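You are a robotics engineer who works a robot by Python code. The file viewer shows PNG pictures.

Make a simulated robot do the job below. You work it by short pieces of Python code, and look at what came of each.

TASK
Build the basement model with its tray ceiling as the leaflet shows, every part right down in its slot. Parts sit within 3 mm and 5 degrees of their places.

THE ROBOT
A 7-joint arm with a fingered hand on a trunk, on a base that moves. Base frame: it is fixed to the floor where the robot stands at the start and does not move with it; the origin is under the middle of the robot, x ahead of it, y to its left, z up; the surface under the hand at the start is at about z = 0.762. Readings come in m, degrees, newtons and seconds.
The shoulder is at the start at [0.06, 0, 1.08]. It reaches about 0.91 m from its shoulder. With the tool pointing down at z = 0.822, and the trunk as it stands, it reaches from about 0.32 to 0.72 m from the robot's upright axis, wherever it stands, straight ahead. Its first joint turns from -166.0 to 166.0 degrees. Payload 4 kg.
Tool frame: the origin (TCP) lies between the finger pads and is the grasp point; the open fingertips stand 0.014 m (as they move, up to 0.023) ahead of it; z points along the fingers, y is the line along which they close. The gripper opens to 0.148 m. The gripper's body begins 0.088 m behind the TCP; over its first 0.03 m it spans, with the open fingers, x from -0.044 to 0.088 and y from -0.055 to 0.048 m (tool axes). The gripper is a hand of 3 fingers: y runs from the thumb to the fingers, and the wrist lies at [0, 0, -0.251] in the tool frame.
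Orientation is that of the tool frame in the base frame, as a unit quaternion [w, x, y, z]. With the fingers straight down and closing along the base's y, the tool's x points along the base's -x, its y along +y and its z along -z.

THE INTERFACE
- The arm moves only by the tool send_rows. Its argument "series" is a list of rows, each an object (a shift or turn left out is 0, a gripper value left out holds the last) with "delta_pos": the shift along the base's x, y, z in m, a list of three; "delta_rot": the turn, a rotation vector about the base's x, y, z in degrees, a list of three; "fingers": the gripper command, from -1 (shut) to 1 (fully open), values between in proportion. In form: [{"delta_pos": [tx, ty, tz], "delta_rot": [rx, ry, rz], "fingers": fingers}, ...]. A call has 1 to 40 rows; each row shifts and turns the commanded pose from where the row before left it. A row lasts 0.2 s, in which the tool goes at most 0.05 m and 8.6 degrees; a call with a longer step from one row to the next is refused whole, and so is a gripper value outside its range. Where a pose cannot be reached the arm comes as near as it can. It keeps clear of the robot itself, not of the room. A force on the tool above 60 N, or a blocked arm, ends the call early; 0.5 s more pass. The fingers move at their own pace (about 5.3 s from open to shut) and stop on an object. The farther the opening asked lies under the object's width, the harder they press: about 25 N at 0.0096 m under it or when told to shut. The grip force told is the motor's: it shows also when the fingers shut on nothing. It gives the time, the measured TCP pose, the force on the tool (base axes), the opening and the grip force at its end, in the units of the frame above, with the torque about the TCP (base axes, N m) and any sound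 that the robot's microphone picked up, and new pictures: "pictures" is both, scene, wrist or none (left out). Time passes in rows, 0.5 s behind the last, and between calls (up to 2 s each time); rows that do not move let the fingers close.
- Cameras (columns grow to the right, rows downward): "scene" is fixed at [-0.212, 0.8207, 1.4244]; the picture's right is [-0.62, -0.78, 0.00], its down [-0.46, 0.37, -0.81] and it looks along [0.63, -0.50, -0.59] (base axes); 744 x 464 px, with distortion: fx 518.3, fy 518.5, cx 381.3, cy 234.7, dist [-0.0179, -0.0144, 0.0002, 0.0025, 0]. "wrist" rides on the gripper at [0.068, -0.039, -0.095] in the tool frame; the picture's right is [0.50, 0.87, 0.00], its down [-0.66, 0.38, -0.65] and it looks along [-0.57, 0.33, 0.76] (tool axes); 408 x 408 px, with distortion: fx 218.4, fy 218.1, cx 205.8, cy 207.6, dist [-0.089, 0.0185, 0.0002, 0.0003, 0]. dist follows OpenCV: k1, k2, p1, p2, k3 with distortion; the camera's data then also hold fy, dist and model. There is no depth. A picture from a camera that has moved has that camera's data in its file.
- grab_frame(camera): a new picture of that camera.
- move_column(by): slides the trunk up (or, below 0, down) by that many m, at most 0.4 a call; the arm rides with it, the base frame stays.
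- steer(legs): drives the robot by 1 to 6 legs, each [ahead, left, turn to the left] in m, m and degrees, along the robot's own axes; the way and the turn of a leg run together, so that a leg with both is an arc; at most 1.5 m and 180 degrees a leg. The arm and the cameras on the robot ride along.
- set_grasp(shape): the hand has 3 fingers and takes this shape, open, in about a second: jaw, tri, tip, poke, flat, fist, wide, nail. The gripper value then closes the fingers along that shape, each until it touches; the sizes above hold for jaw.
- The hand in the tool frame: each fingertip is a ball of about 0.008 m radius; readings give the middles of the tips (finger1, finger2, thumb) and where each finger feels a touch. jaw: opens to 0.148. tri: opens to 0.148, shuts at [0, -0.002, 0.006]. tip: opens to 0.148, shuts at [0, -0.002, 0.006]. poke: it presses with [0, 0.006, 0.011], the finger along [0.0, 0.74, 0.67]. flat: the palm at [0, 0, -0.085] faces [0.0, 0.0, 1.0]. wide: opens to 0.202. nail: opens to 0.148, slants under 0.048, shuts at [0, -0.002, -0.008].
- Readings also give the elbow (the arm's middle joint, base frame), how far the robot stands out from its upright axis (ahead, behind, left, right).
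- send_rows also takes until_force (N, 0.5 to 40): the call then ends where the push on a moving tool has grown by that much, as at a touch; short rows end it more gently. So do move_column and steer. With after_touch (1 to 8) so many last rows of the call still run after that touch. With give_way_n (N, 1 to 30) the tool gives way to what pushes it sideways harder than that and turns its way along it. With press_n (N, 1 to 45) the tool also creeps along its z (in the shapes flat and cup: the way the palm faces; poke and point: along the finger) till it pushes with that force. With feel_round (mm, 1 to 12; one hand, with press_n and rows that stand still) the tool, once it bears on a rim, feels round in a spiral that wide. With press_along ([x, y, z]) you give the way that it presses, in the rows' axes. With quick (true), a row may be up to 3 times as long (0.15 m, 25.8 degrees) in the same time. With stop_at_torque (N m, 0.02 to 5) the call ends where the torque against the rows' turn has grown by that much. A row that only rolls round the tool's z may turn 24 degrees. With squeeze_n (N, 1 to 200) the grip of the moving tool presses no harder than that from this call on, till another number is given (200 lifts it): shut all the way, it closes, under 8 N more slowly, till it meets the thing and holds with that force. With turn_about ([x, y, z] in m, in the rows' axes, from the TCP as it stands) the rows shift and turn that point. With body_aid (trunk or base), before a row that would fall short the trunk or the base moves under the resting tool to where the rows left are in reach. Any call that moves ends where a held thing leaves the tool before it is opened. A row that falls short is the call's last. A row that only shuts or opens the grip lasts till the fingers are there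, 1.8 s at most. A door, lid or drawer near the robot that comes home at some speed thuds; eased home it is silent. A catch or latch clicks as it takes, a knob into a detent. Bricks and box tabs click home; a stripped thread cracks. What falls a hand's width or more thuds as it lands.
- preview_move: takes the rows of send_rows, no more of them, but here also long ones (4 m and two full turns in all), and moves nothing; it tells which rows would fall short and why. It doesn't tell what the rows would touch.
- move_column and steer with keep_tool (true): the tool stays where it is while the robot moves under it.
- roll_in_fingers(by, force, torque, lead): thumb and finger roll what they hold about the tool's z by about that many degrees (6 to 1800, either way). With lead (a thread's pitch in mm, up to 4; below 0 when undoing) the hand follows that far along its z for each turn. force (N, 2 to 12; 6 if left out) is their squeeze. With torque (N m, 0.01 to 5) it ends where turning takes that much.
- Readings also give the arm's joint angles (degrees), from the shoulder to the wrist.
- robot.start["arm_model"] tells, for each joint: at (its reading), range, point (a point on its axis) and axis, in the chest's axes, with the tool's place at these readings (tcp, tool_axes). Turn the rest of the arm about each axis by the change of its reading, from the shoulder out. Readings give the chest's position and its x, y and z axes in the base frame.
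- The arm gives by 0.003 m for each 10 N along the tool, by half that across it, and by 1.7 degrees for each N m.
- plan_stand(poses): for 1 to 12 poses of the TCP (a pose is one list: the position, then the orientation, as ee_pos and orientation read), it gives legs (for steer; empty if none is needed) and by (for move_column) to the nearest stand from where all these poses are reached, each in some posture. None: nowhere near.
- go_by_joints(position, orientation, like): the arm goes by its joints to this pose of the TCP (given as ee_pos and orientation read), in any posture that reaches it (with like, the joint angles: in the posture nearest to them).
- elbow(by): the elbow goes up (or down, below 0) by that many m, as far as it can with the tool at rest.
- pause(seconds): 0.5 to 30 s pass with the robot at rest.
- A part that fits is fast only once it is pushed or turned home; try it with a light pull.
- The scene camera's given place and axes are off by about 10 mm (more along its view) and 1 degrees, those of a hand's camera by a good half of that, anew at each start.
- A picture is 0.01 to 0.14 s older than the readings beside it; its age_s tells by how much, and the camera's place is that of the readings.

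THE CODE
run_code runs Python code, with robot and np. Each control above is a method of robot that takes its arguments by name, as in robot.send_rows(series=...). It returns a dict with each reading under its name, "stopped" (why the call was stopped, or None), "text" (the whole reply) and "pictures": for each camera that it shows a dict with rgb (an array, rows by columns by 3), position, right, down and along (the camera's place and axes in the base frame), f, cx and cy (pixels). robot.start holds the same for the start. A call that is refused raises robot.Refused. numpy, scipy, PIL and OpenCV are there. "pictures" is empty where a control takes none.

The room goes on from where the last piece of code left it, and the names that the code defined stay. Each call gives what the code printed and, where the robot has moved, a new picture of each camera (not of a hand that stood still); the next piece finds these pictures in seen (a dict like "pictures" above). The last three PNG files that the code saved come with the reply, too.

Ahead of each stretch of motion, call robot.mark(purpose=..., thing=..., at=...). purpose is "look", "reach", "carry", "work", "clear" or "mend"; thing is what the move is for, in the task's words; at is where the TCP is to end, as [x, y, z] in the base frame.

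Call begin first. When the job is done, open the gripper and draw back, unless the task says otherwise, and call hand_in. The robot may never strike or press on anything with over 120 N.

Request:
begin()

```text
The code runs in /workdir/runs/start0.
time: 0.0
ee_pos: [0.3084, 0.2486, 1.0616]
orientation: [0.001, 0.0, 1.0, 0.0]
ft_force: [0.5, -0.9, -0.4]
ft_torque: [-0.03, -0.02, 0.03]
width: 0.1481
grip_force: 0.0
shape: jaw
fingertips: [[0.0714, 0.041, 0.0057], [-0.0713, 0.0412, 0.0061], [-0.0001, -0.0819, 0.0062]]
joint angles: [-41.4, 1.1, 3.6, 114.0, -0.1, 64.9, -45.0]
elbow: [0.0894, 0.0269, 1.4151]
trunk travel left (down, up): [-0.515, 0.075]
robot x, y, heading: [-0.0016, 0.0005, 0.1]
stands out: [0.391, 0.285, 0.342, 0.261]
chest position: [-0.0008, -0.0006, 1.0795]
chest axes: [[1.0, 0.0, 0.0], [0.0, 1.0, -0.0001], [0.0, 0.0001, 1.0]]
at 0 s; pictures: scene, wrist
```

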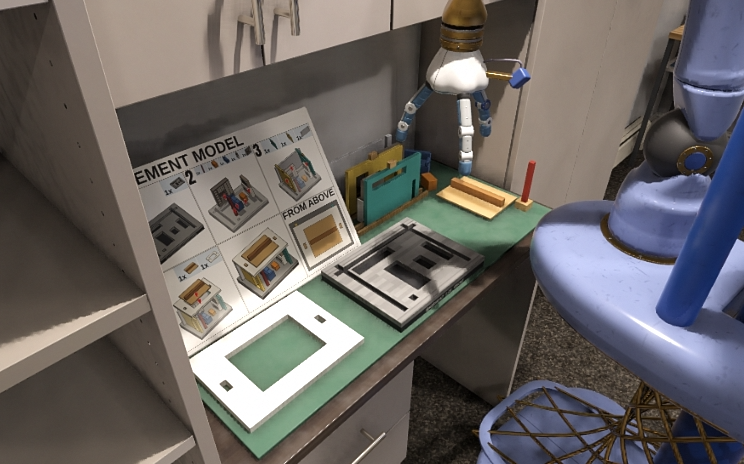

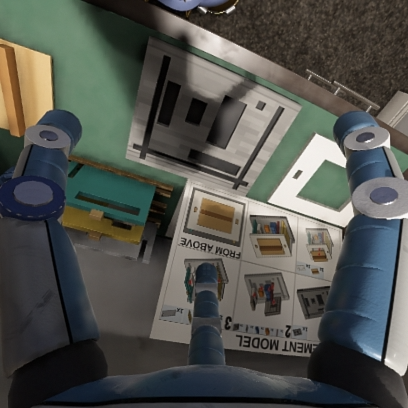

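```python
import numpy as np, cv2
from PIL import Image
s=robot.start
print(s.keys())
print(s['arm_model'])
for k,p in s['pictures'].items():
    print(k,{a:b for a,b in p.items() if a!='rgb'})
def up(img,box,f,name):
    x0,y0,x1,y1=box
    c=img[y0:y1,x0:x1]
    c=cv2.resize(c,None,fx=f,fy=f,interpolation=cv2.INTER_CUBIC)
    Image.fromarray(c).save(name)
sc=s['pictures']['scene']['rgb']; wr=s['pictures']['wrist']['rgb']
up(sc,(120,90,380,370),5,'a.png')
up(sc,(320,110,560,340),5,'b.png')
up(wr[::-1,::-1],(0,0,408,408),3,'c.png')
```

```text
dict_keys(['stopped', 'text', 'time', 'ee_pos', 'orientation', 'ft_force', 'ft_torque', 'width', 'grip_force', 'shape', 'fingertips', 'joint angles', 'elbow', 'trunk travel left (down, up)', 'robot x, y, heading', 'stands out', 'chest position', 'chest axes', 'pictures', 'arm_model'])
{'at': [-41.45, 1.07, 3.56, 114.0, -0.08, 64.92, -44.96], 'range': [[-164.0, 164.0], [-84.0, 118.0], [-147.0, 147.0], [2.0, 147.0], [-164.0, 164.0], [-115.0, 115.0], [-172.0, 172.0]], 'point': [[0.06, -0.0001, -0.1617], [0.06, -0.0001, 0.0002], [0.0614, 0.0011, 0.1012], [0.0905, 0.0298, 0.3361], [0.1677, 0.1071, 0.3253], [0.3085, 0.248, 0.2321], [0.3085, 0.248, 0.1621]], 'axis': [[0.0, 0.0001, -1.0], [-0.6619, 0.7496, 0.0001], [0.014, 0.0123, 0.9998], [-0.7072, 0.707, 0.0012], [0.6401, 0.6409, -0.4237], [-0.7076, 0.7066, 0.0], [0.0001, 0.0001, -1.0]], 'slides': [False, False, False, False, False, False, False], 'tcp': [0.3085, 0.248, -0.0186], 'tool_axes': [[-1.0, 0.0, -0.0001], [0.0, 1.0, 0.0001], [0.0001, 0.0001, -1.0]]}
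scene {'position': array([-0.212 ,  0.8207,  1.4244]), 'right': array([-0.623 , -0.7822,  0.    ]), 'down': array([-0.4607,  0.367 , -0.8082]), 'along': array([ 0.6321, -0.5035, -0.589 ]), 'f': 518.3, 'cx': 381.3, 'cy': 234.7, 'fy': 518.5, 'dist': array([-0.0179, -0.0144,  0.0002,  0.0025,  0.    ]), 'model': 'radial', 'age_s': 0.109}
wrist {'position': array([0.242 , 0.2108, 1.1567]), 'right': array([-5.006e-01,  8.656e-01,  3.000e-04]), 'down': array([0.6554, 0.3789, 0.6533]), 'along': array([ 0.5655,  0.3272, -0.757 ]), 'f': 218.4, 'cx': 205.8, 'cy': 207.6, 'fy': 218.1, 'dist': array([-0.089 ,  0.0185,  0.0002,  0.0003,  0.    ]), 'model': 'radial', 'age_s': 0.118}
at 0 s; pictures: a.png, b.png, c.png
```

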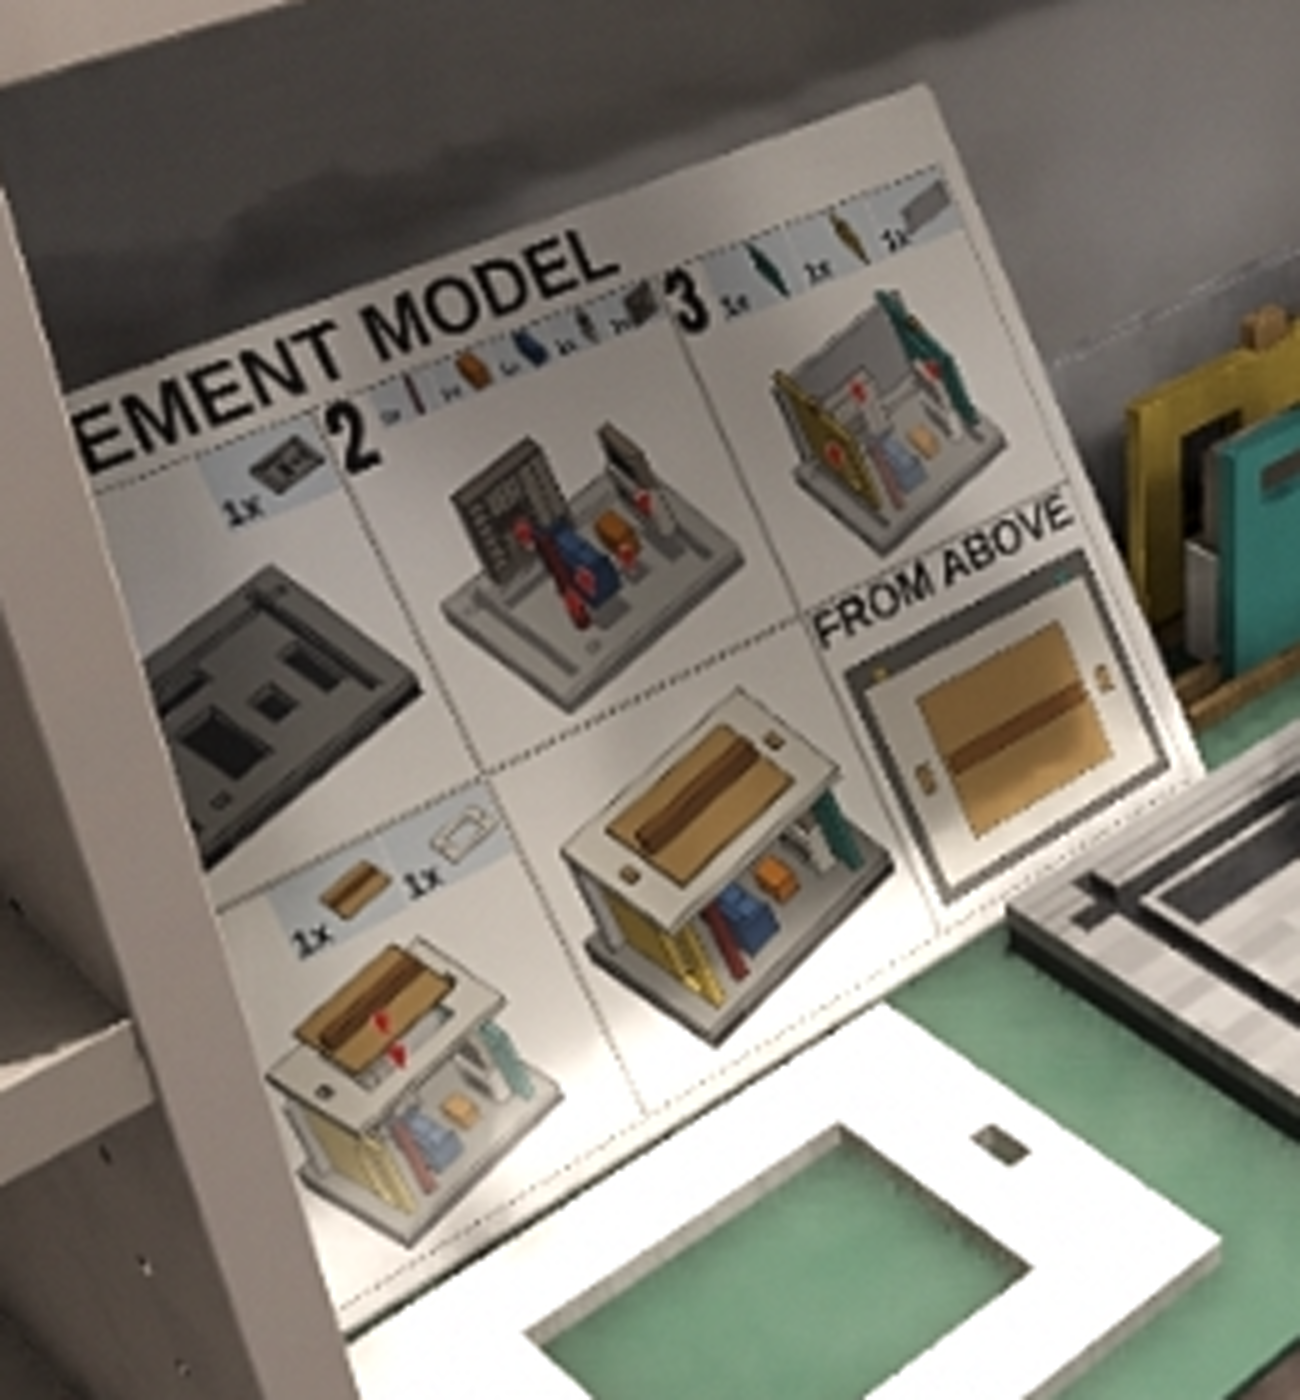

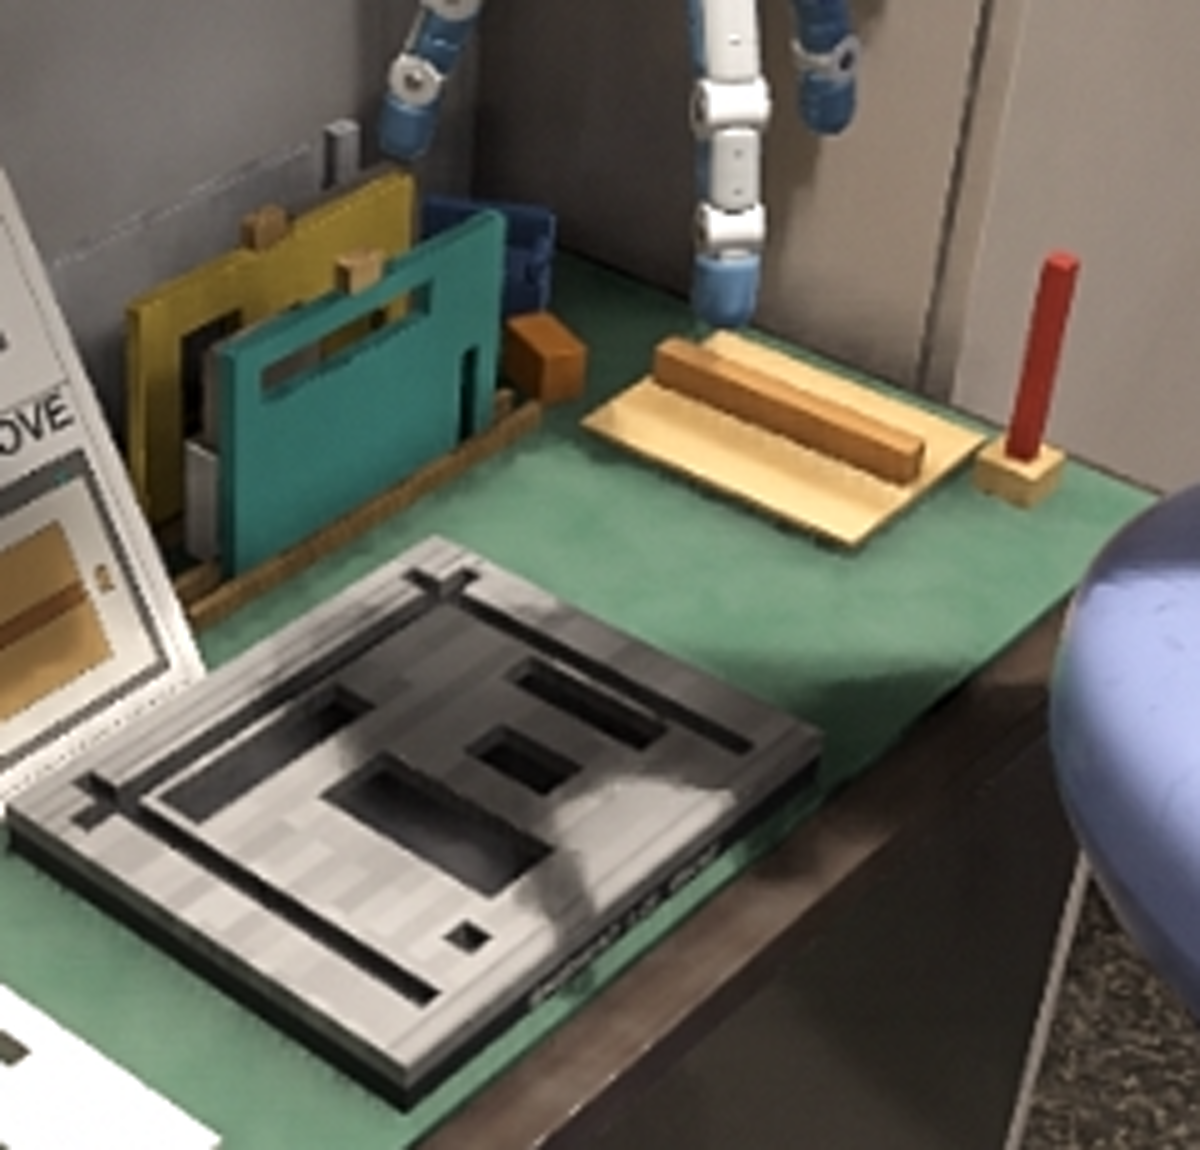

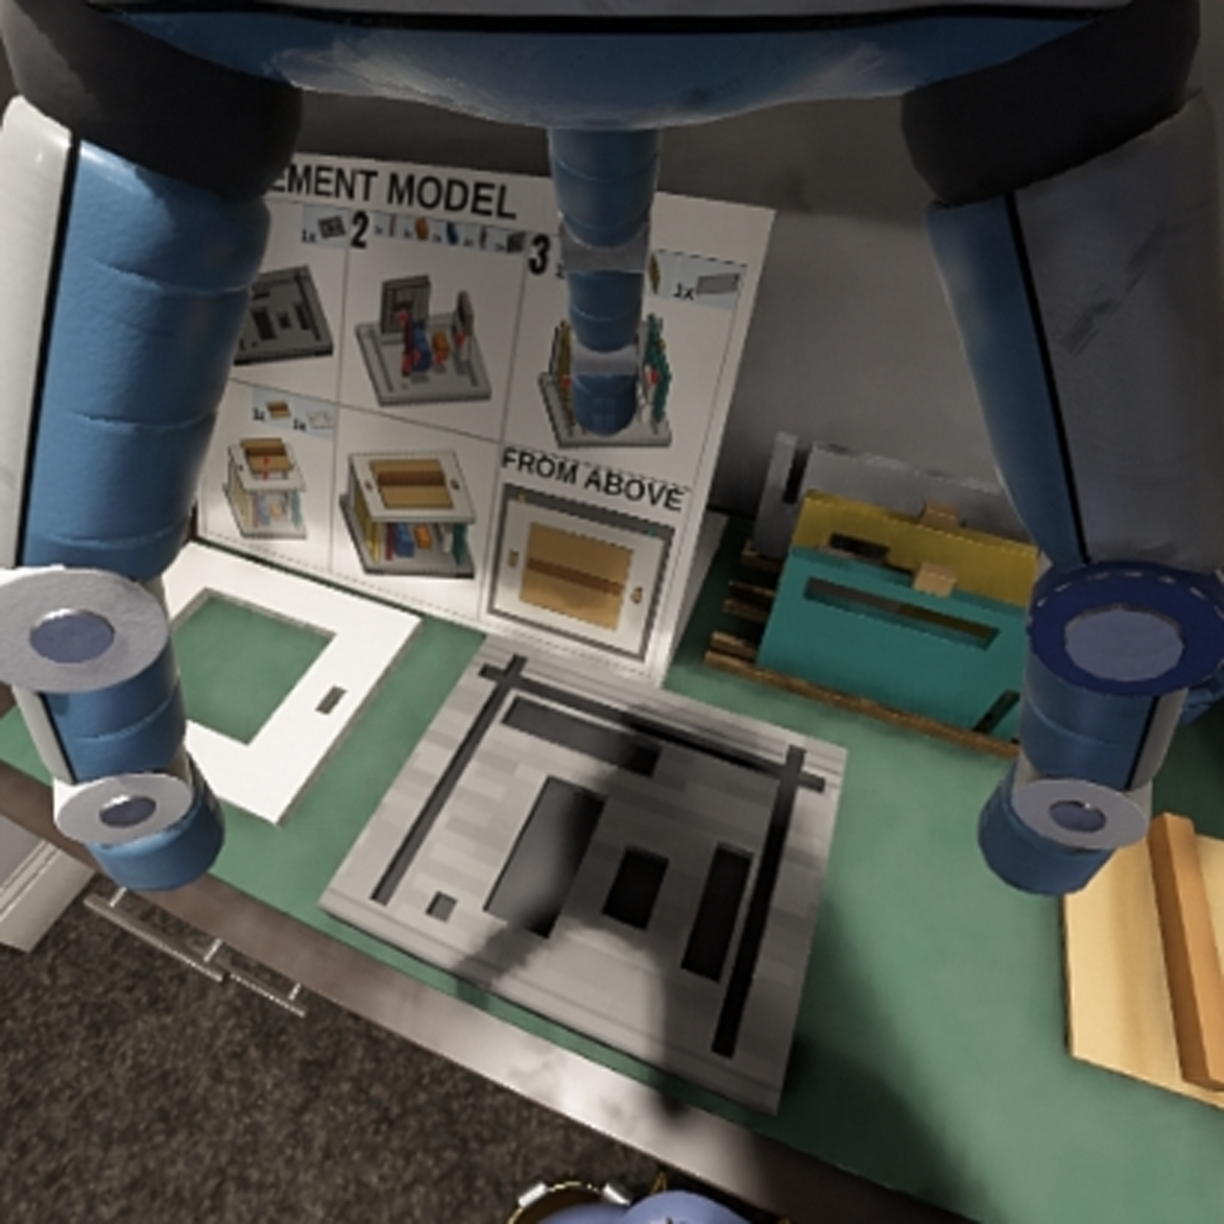

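```python
from scipy.spatial.transform import Rotation as Rot
def avg(cam,n=8):
    ps=[robot.grab_frame(camera=cam)['pictures'][cam] for i in range(n)]
    p=dict(ps[-1]); p['rgb']=np.clip(np.mean([q['rgb'].astype(float) for q in ps],0)+.5,0,255).astype(np.uint8)
    return p
def K(p): return np.array([[p['f'],0,p['cx']],[0,p['fy'],p['cy']],[0,0,1]])
def Rc(p): return np.array([p['right'],p['down'],p['along']])
def proj(p,P):
    P=np.atleast_2d(np.array(P,float))
    c=(P-p['position'])@Rc(p).T
    x=c[:,0]/c[:,2]; y=c[:,1]/c[:,2]
    k1,k2,p1,p2,k3=p['dist']; r2=x*x+y*y
    d=1+k1*r2+k2*r2*r2
    xd=x*d+2*p1*x*y+p2*(r2+2*x*x); yd=y*d+p1*(r2+2*y*y)+2*p2*x*y
    return np.stack([p['f']*xd+p['cx'],p['fy']*yd+p['cy']],1)
def ray(p,uv):
    n=cv2.undistortPointsIter(np.array(uv,float).reshape(-1,1,2),K(p),np.array(p['dist']),None,None,(3,50,1e-9)).reshape(-1,2)
    d=np.c_[n,np.ones(len(n))]@Rc(p)
    return d/np.linalg.norm(d,axis=1)[:,None]
def onz(p,uv,z):
    d=ray(p,uv); t=(z-p['position'][2])/d[:,2]
    return p['position']+d*t[:,None]
def tri(obs):
    A=np.zeros((3,3));b=np.zeros(3)
    for p,uv in obs:
        d=ray(p,uv)[0]; M=np.eye(3)-np.outer(d,d); A+=M; b+=M@p['position']
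    X=np.linalg.solve(A,b)
    return X,[float(np.round(np.linalg.norm(proj(p,X)[0]-uv),2)) for p,uv in obs]
def ortho(p,z,xr,yr,res=0.0005,name=None,grid=0.02,gain=1):
    xs=np.arange(xr[1],xr[0],-res); ys=np.arange(yr[1],yr[0],-res)
    Y,X=np.meshgrid(ys,xs)
    P=np.stack([X.ravel(),Y.ravel(),np.full(X.size,z)],1)
    uv=proj(p,P).reshape(X.shape+(2,)).astype(np.float32)
    im=cv2.remap(p['rgb'],uv[...,0],uv[...,1],cv2.INTER_CUBIC)
    if gain!=1: im=(255*(im/255.)**(1/gain)).astype(np.uint8)
    if grid:
        ov=im.copy()
        for gx in np.arange(np.ceil(xr[0]/grid),xr[1]/grid)*grid:
            r=int(round((xr[1]-gx)/res)); cv2.line(ov,(0,r),(im.shape[1],r),(255,255,0),1)
        for gy in np.arange(np.ceil(yr[0]/grid),yr[1]/grid)*grid:
            c=int(round((yr[1]-gy)/res)); cv2.line(ov,(c,0),(c,im.shape[0]),(255,255,0),1)
        im=cv2.addWeighted(ov,.25,im,.75,0)
        for gx in np.arange(np.ceil(xr[0]/grid),xr[1]/grid)*grid:
            r=int(round((xr[1]-gx)/res)); cv2.putText(im,'%.0f'%(gx*1000),(0,r),0,.45,(255,0,255),1)
        for gy in np.arange(np.ceil(yr[0]/grid),yr[1]/grid)*grid:
            c=int(round((yr[1]-gy)/res)); cv2.putText(im,'%.0f'%(gy*1000),(c,12),0,.45,(255,0,255),1)
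    if name: Image.fromarray(im).save(name)
    return im
np.set_printoptions(precision=4,suppress=True)
S0=avg('scene',10); W0=avg('wrist',10)
# base corners
for a,b in [((320+437/5,110+537/5),(407-846/3,407-748/3)),((320+820/5,110+742/5),(407-778/3,407-1112/3)),((320+407/5,110+1075/5),(407-320/3,407-903/3)),((320+8/5,110+812/5),(407-487/3,407-634/3)),((320+233/5,110+347/5),(407-788/3,407-558/3))]:
    print(tri([(S0,np.array(a)-.4),(W0,np.array(b)+.33)]))
ortho(S0,0.765,(0.2,0.75),(-0.3,0.7),0.0007,'a.png',0.05)
ortho(W0,0.765,(0.2,0.75),(-0.3,0.7),0.0007,'b.png',0.05)
up(S0['rgb'],(0,0,744,464),2,'c.png')
```

```text
(array([0.5008, 0.176 , 0.7716]), [1.56, 1.76])
(array([0.2946, 0.1457, 0.7699]), [3.09, 4.97])
(array([0.2537, 0.4026, 0.7769]), [2.13, 2.28])
(array([0.456 , 0.4344, 0.777 ]), [1.38, 1.19])
(array([0.5445, 0.2546, 0.8749]), [2.68, 3.03])
at 0 s; pictures: a.png, b.png, c.png
```

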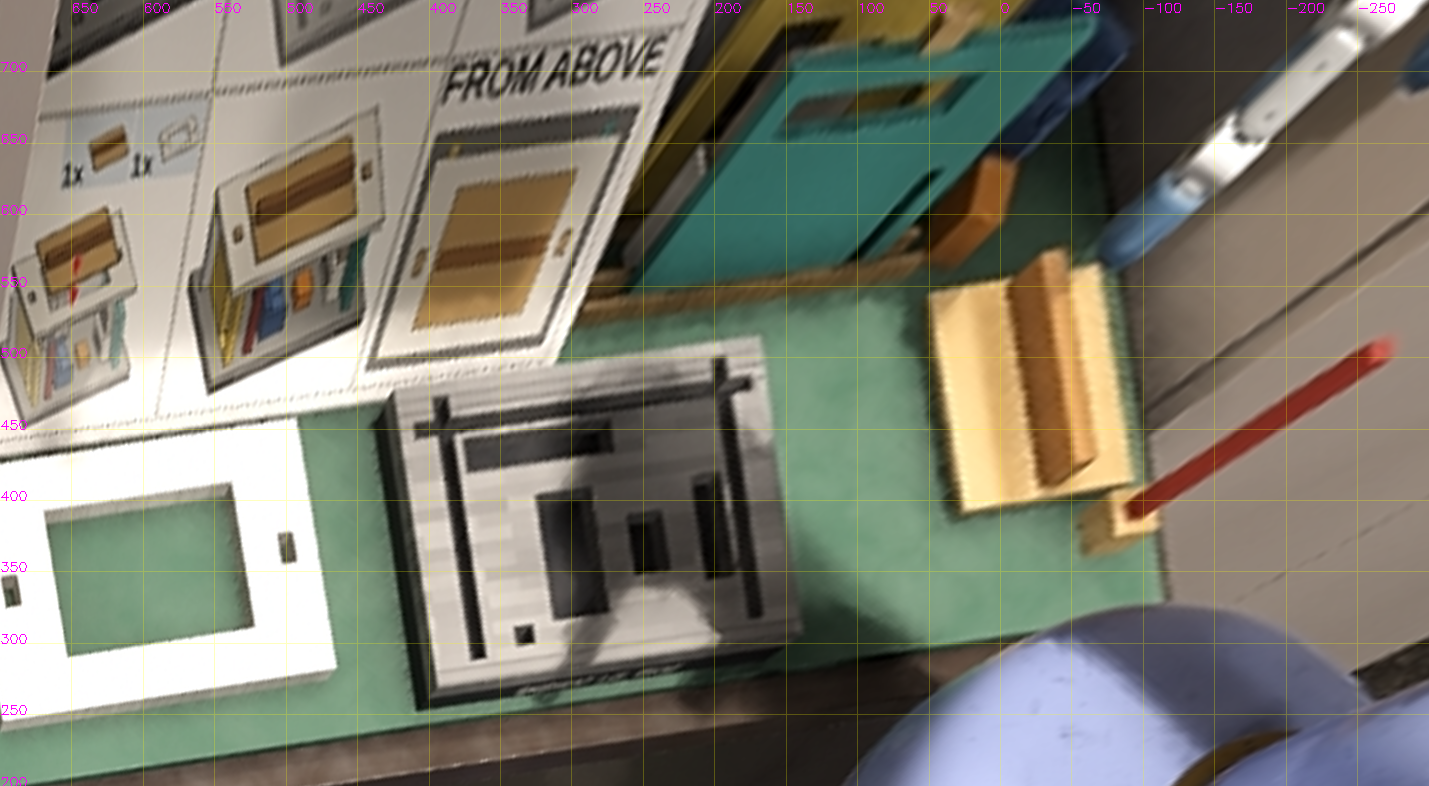

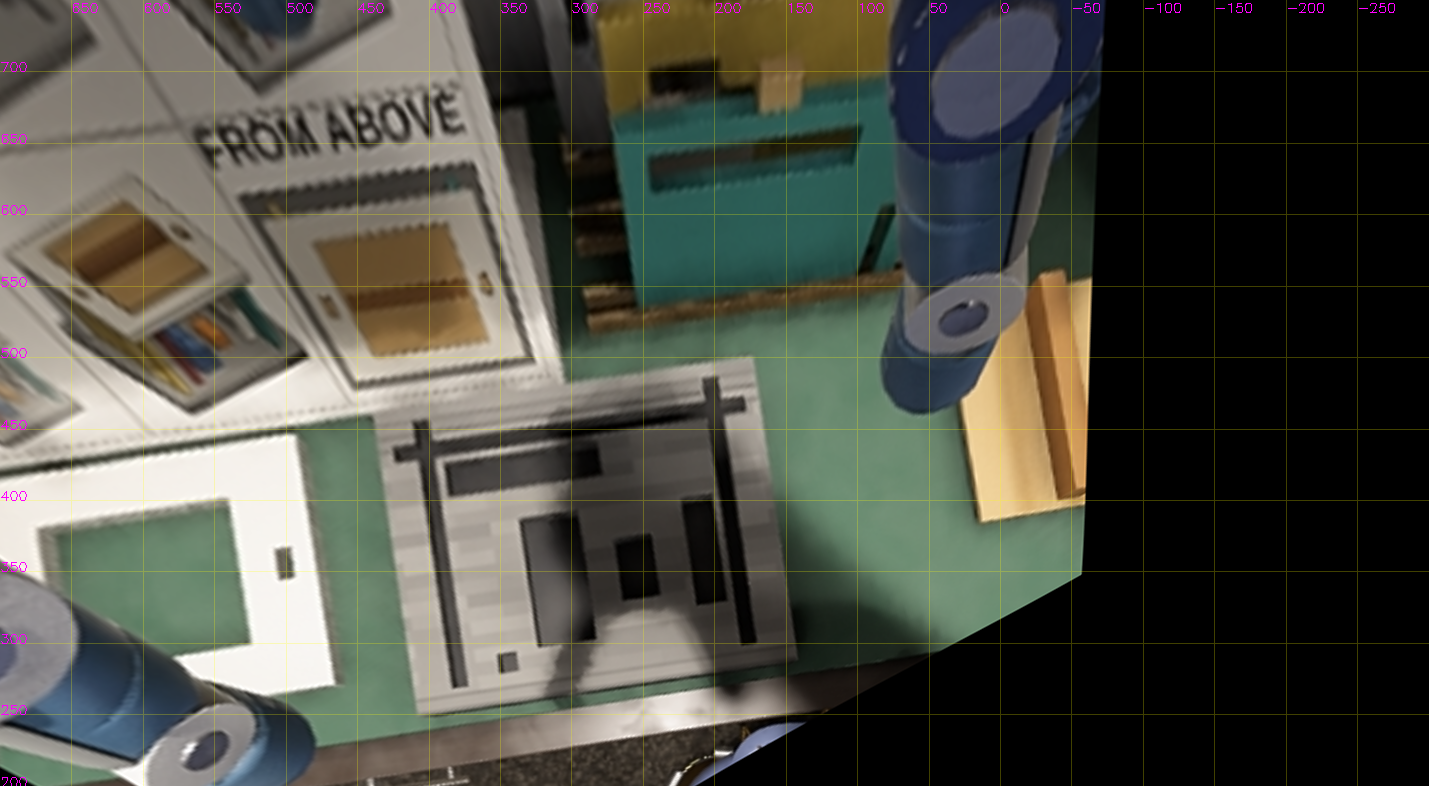

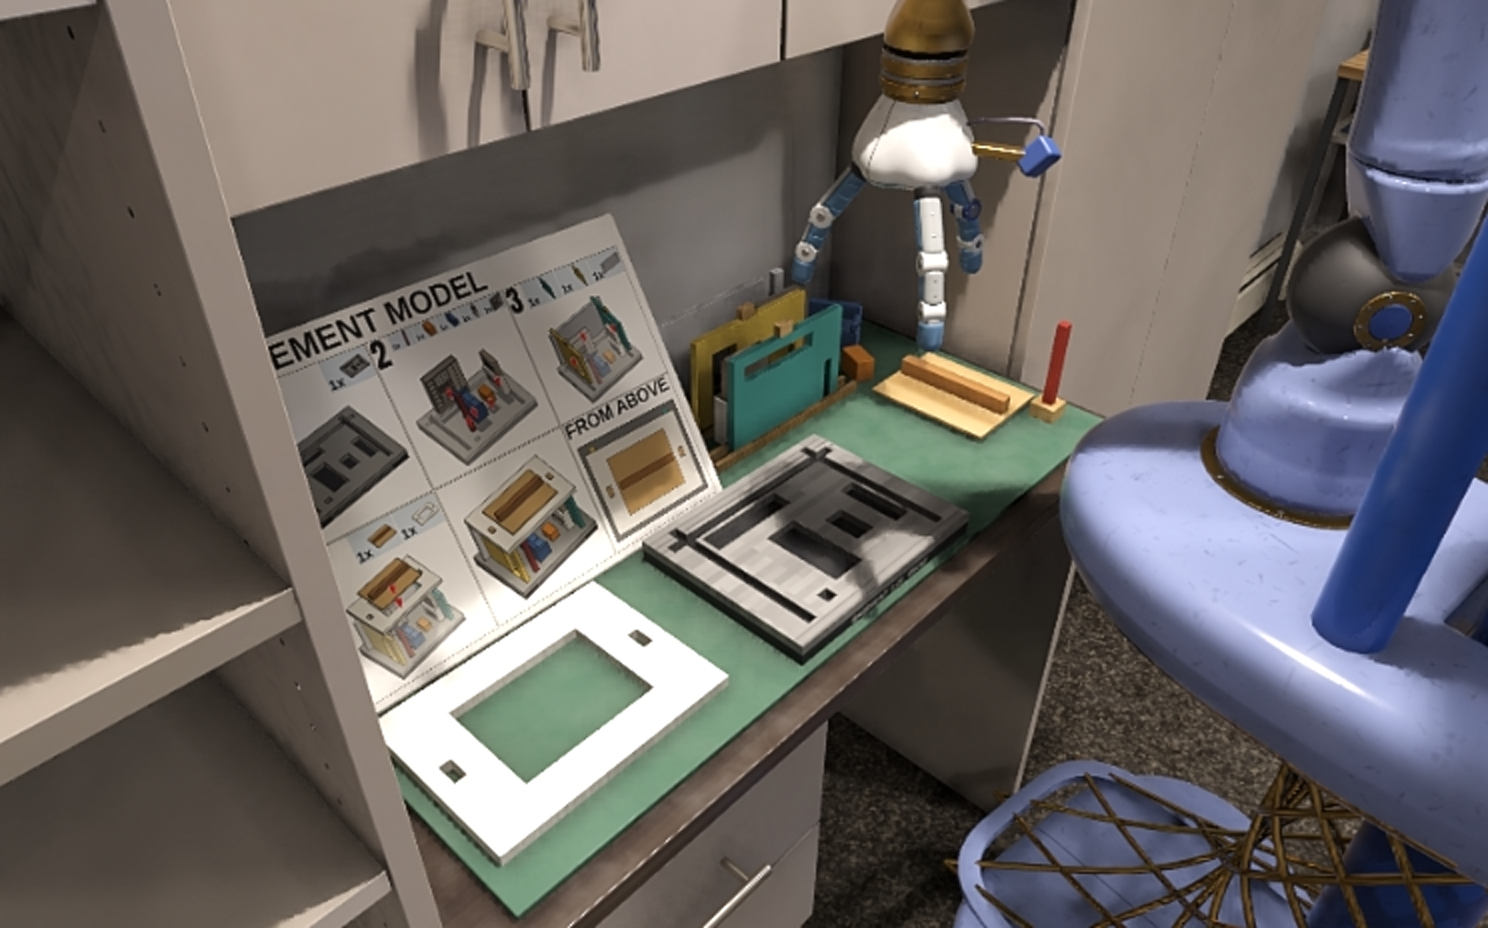

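```python
# leaflet grid points (from a.png 5x crop at 120,90)
f=lambda x,y:(120+x/5-.4,90+y/5-.4)
src=np.float32([f(322,400),f(942,165),f(1072,480),f(800,620),f(485,773),f(645,1112),f(940,935)])
dst=np.float32([(1,0),(3,0),(3,1),(2,1),(1,1),(1,2),(2,2)])*np.float32([640,640])+np.float32([0,60])
H,_=cv2.findHomography(src,dst)
L=cv2.warpPerspective(S0['rgb'],H,(1960,1400),flags=cv2.INTER_LANCZOS4)
L=(255*(L/255.)**0.75).astype(np.uint8)
Image.fromarray(L[:720,600:]).save('a.png');Image.fromarray(L[680:,0:]).save('b.png')
g=lambda im,gm=0.6:(255*(im/255.)**gm).astype(np.uint8)
up(g(S0['rgb']),(320,120,450,245),10,'c.png')
```

```text
at 0 s; pictures: a.png, b.png, c.png
```

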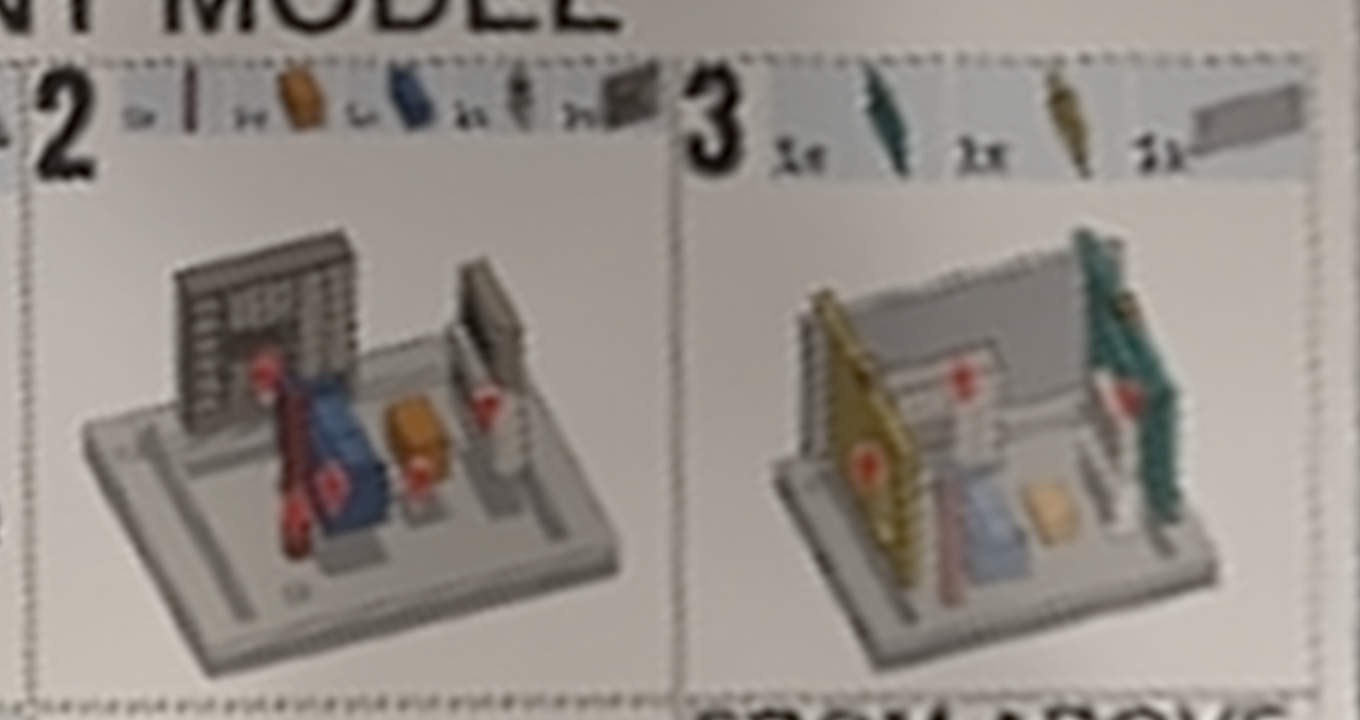

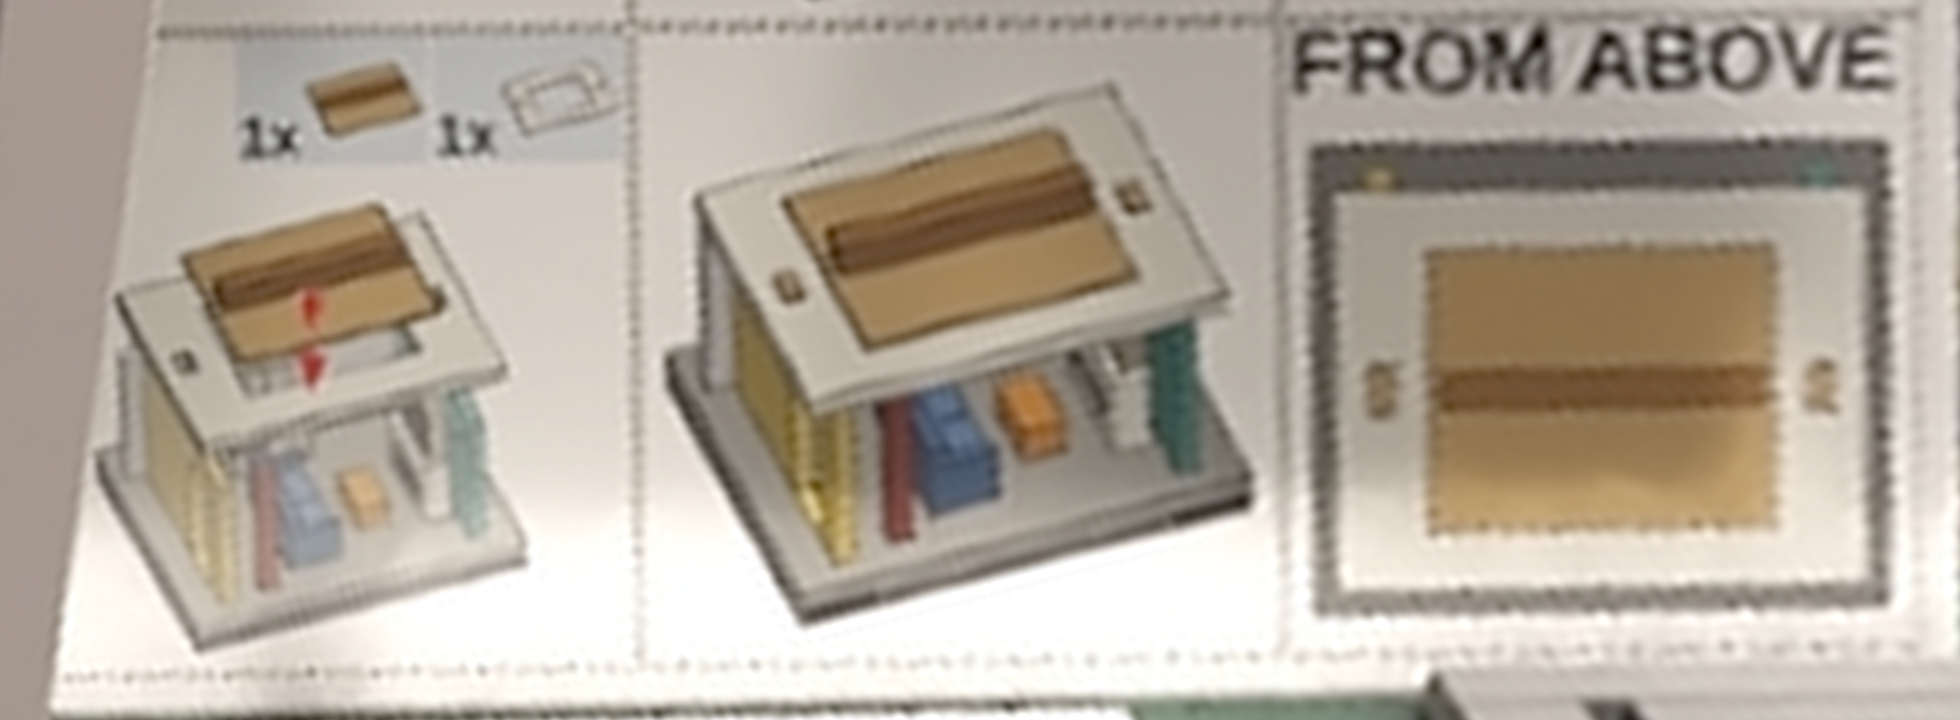

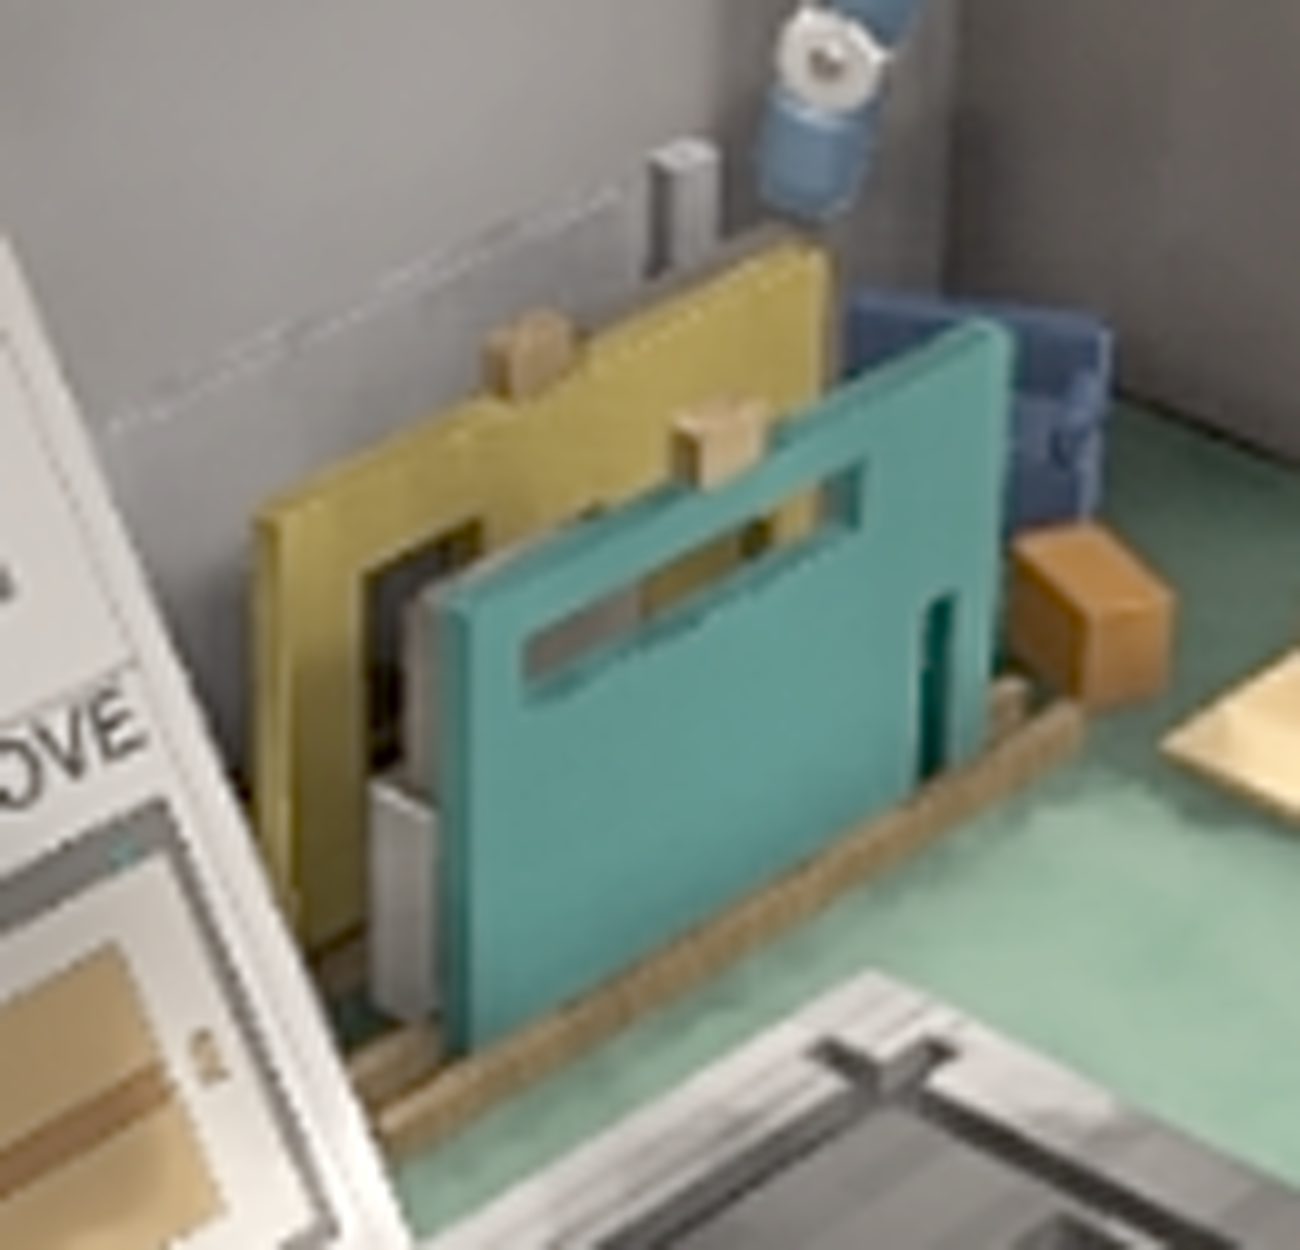

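```python
A=np.radians(8.0)
RD=np.array([[np.cos(A),-np.sin(A),0],[np.sin(A),np.cos(A),0],[0,0,1]])
toD=lambda P:np.array(P)@RD
toB=lambda P:np.array(P)@RD.T
def onplane(p,uv,ax,val):
    d=toD(ray(p,uv)); o=toD(p['position']); t=(val-o[ax])/d[:,ax]
    return o+d*t[:,None]
print('mat right edge',onplane(S0,[(432,160),(450,166.5),(505,189),(552,208)],2,0.765))
print('mat front',onplane(S0,[(258.5,458),(400,342),(530,234)],2,0.765))
print('corner line',onplane(S0,[(415,150),(419,60)],1,-0.16))
for u in (0.40,0.44,0.48,0.52):
    print(u,onplane(S0,[(116,108),(263,65),(392,30),(440,17),(502,0),(539,-10)],0,u))
print('wrist far edge',onplane(W0,[(407-735/3,407-515/3)],2,0.765))
for z in (0.78,0.82,0.86): print('plate',z,onz(S0,[(531,250),(545,215),(600,201),(560,310),(650,380)],z))
r=robot.preview_move(series=[{'delta_pos':[0.27,-0.22,-0.26]}]); print(r)
up(g(S0['rgb'],.7),(380,0,744,330),4,'a.png')
up(g(W0['rgb'][::-1,::-1],.6),(220,120,408,270),7,'b.png')
```

```text
mat right edge [[ 0.6624 -0.1561  0.765 ]
 [ 0.6051 -0.1604  0.765 ]
 [ 0.4372 -0.1618  0.765 ]
 [ 0.3112 -0.1638  0.765 ]]
mat front [[ 0.2931  0.6759  0.765 ]
 [ 0.293   0.3864  0.765 ]
 [ 0.295  -0.0376  0.765 ]]
corner line [[ 0.7261 -0.16    0.7712]
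 [ 0.7257 -0.16    1.0187]]
0.4 [[ 0.4     0.6809  1.2373]
 [ 0.4     0.5125  1.2372]
 [ 0.4     0.2982  1.2344]
 [ 0.4     0.1926  1.2333]
 [ 0.4     0.0245  1.2321]
 [ 0.4    -0.0986  1.2312]]
0.44 [[ 0.44    0.6678  1.2222]
 [ 0.44    0.4859  1.222 ]
 [ 0.44    0.2544  1.2191]
 [ 0.44    0.1401  1.2179]
 [ 0.44   -0.0414  1.2166]
 [ 0.44   -0.1745  1.2156]]
0.48 [[ 0.48    0.6548  1.2071]
 [ 0.48    0.4593  1.2069]
 [ 0.48    0.2105  1.2038]
 [ 0.48    0.0877  1.2025]
 [ 0.48   -0.1074  1.2011]
 [ 0.48   -0.2504  1.2   ]]
0.52 [[ 0.52    0.6418  1.192 ]
 [ 0.52    0.4327  1.1918]
 [ 0.52    0.1666  1.1884]
 [ 0.52    0.0353  1.187 ]
 [ 0.52   -0.1734  1.1856]
 [ 0.52   -0.3263  1.1844]]
wrist far edge [[0.7173 0.2302 0.765 ]]
plate 0.78 [[ 0.2493  0.0652  0.78  ]
 [ 0.3108 -0.0616  0.78  ]
 [ 0.2675 -0.2097  0.78  ]
 [ 0.1076  0.1641  0.78  ]
 [-0.0714  0.1838  0.78  ]]
plate 0.82 [[ 0.2206  0.1121  0.82  ]
 [ 0.2784 -0.0069  0.82  ]
 [ 0.2377 -0.1458  0.82  ]
 [ 0.0877  0.2049  0.82  ]
 [-0.0801  0.2233  0.82  ]]
plate 0.86 [[ 0.192   0.159   0.86  ]
 [ 0.2459  0.0479  0.86  ]
 [ 0.2079 -0.0818  0.86  ]
 [ 0.0679  0.2456  0.86  ]
 [-0.0889  0.2629  0.86  ]]
{'stopped': None, 'text': 'every row is in reach\nfingertips at the last pose, as now bent (base frame): [[0.508, 0.069, 0.795], [0.65, 0.069, 0.795], [0.579, -0.054, 0.795]]', 'every row is in reach': '', 'fingertips at the last pose, as now bent (base frame)': [[0.508, 0.069, 0.795], [0.65, 0.069, 0.795], [0.579, -0.054, 0.795]], 'pictures': {}}
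at 0 s; pictures: scene, wrist, a.png, b.png
```

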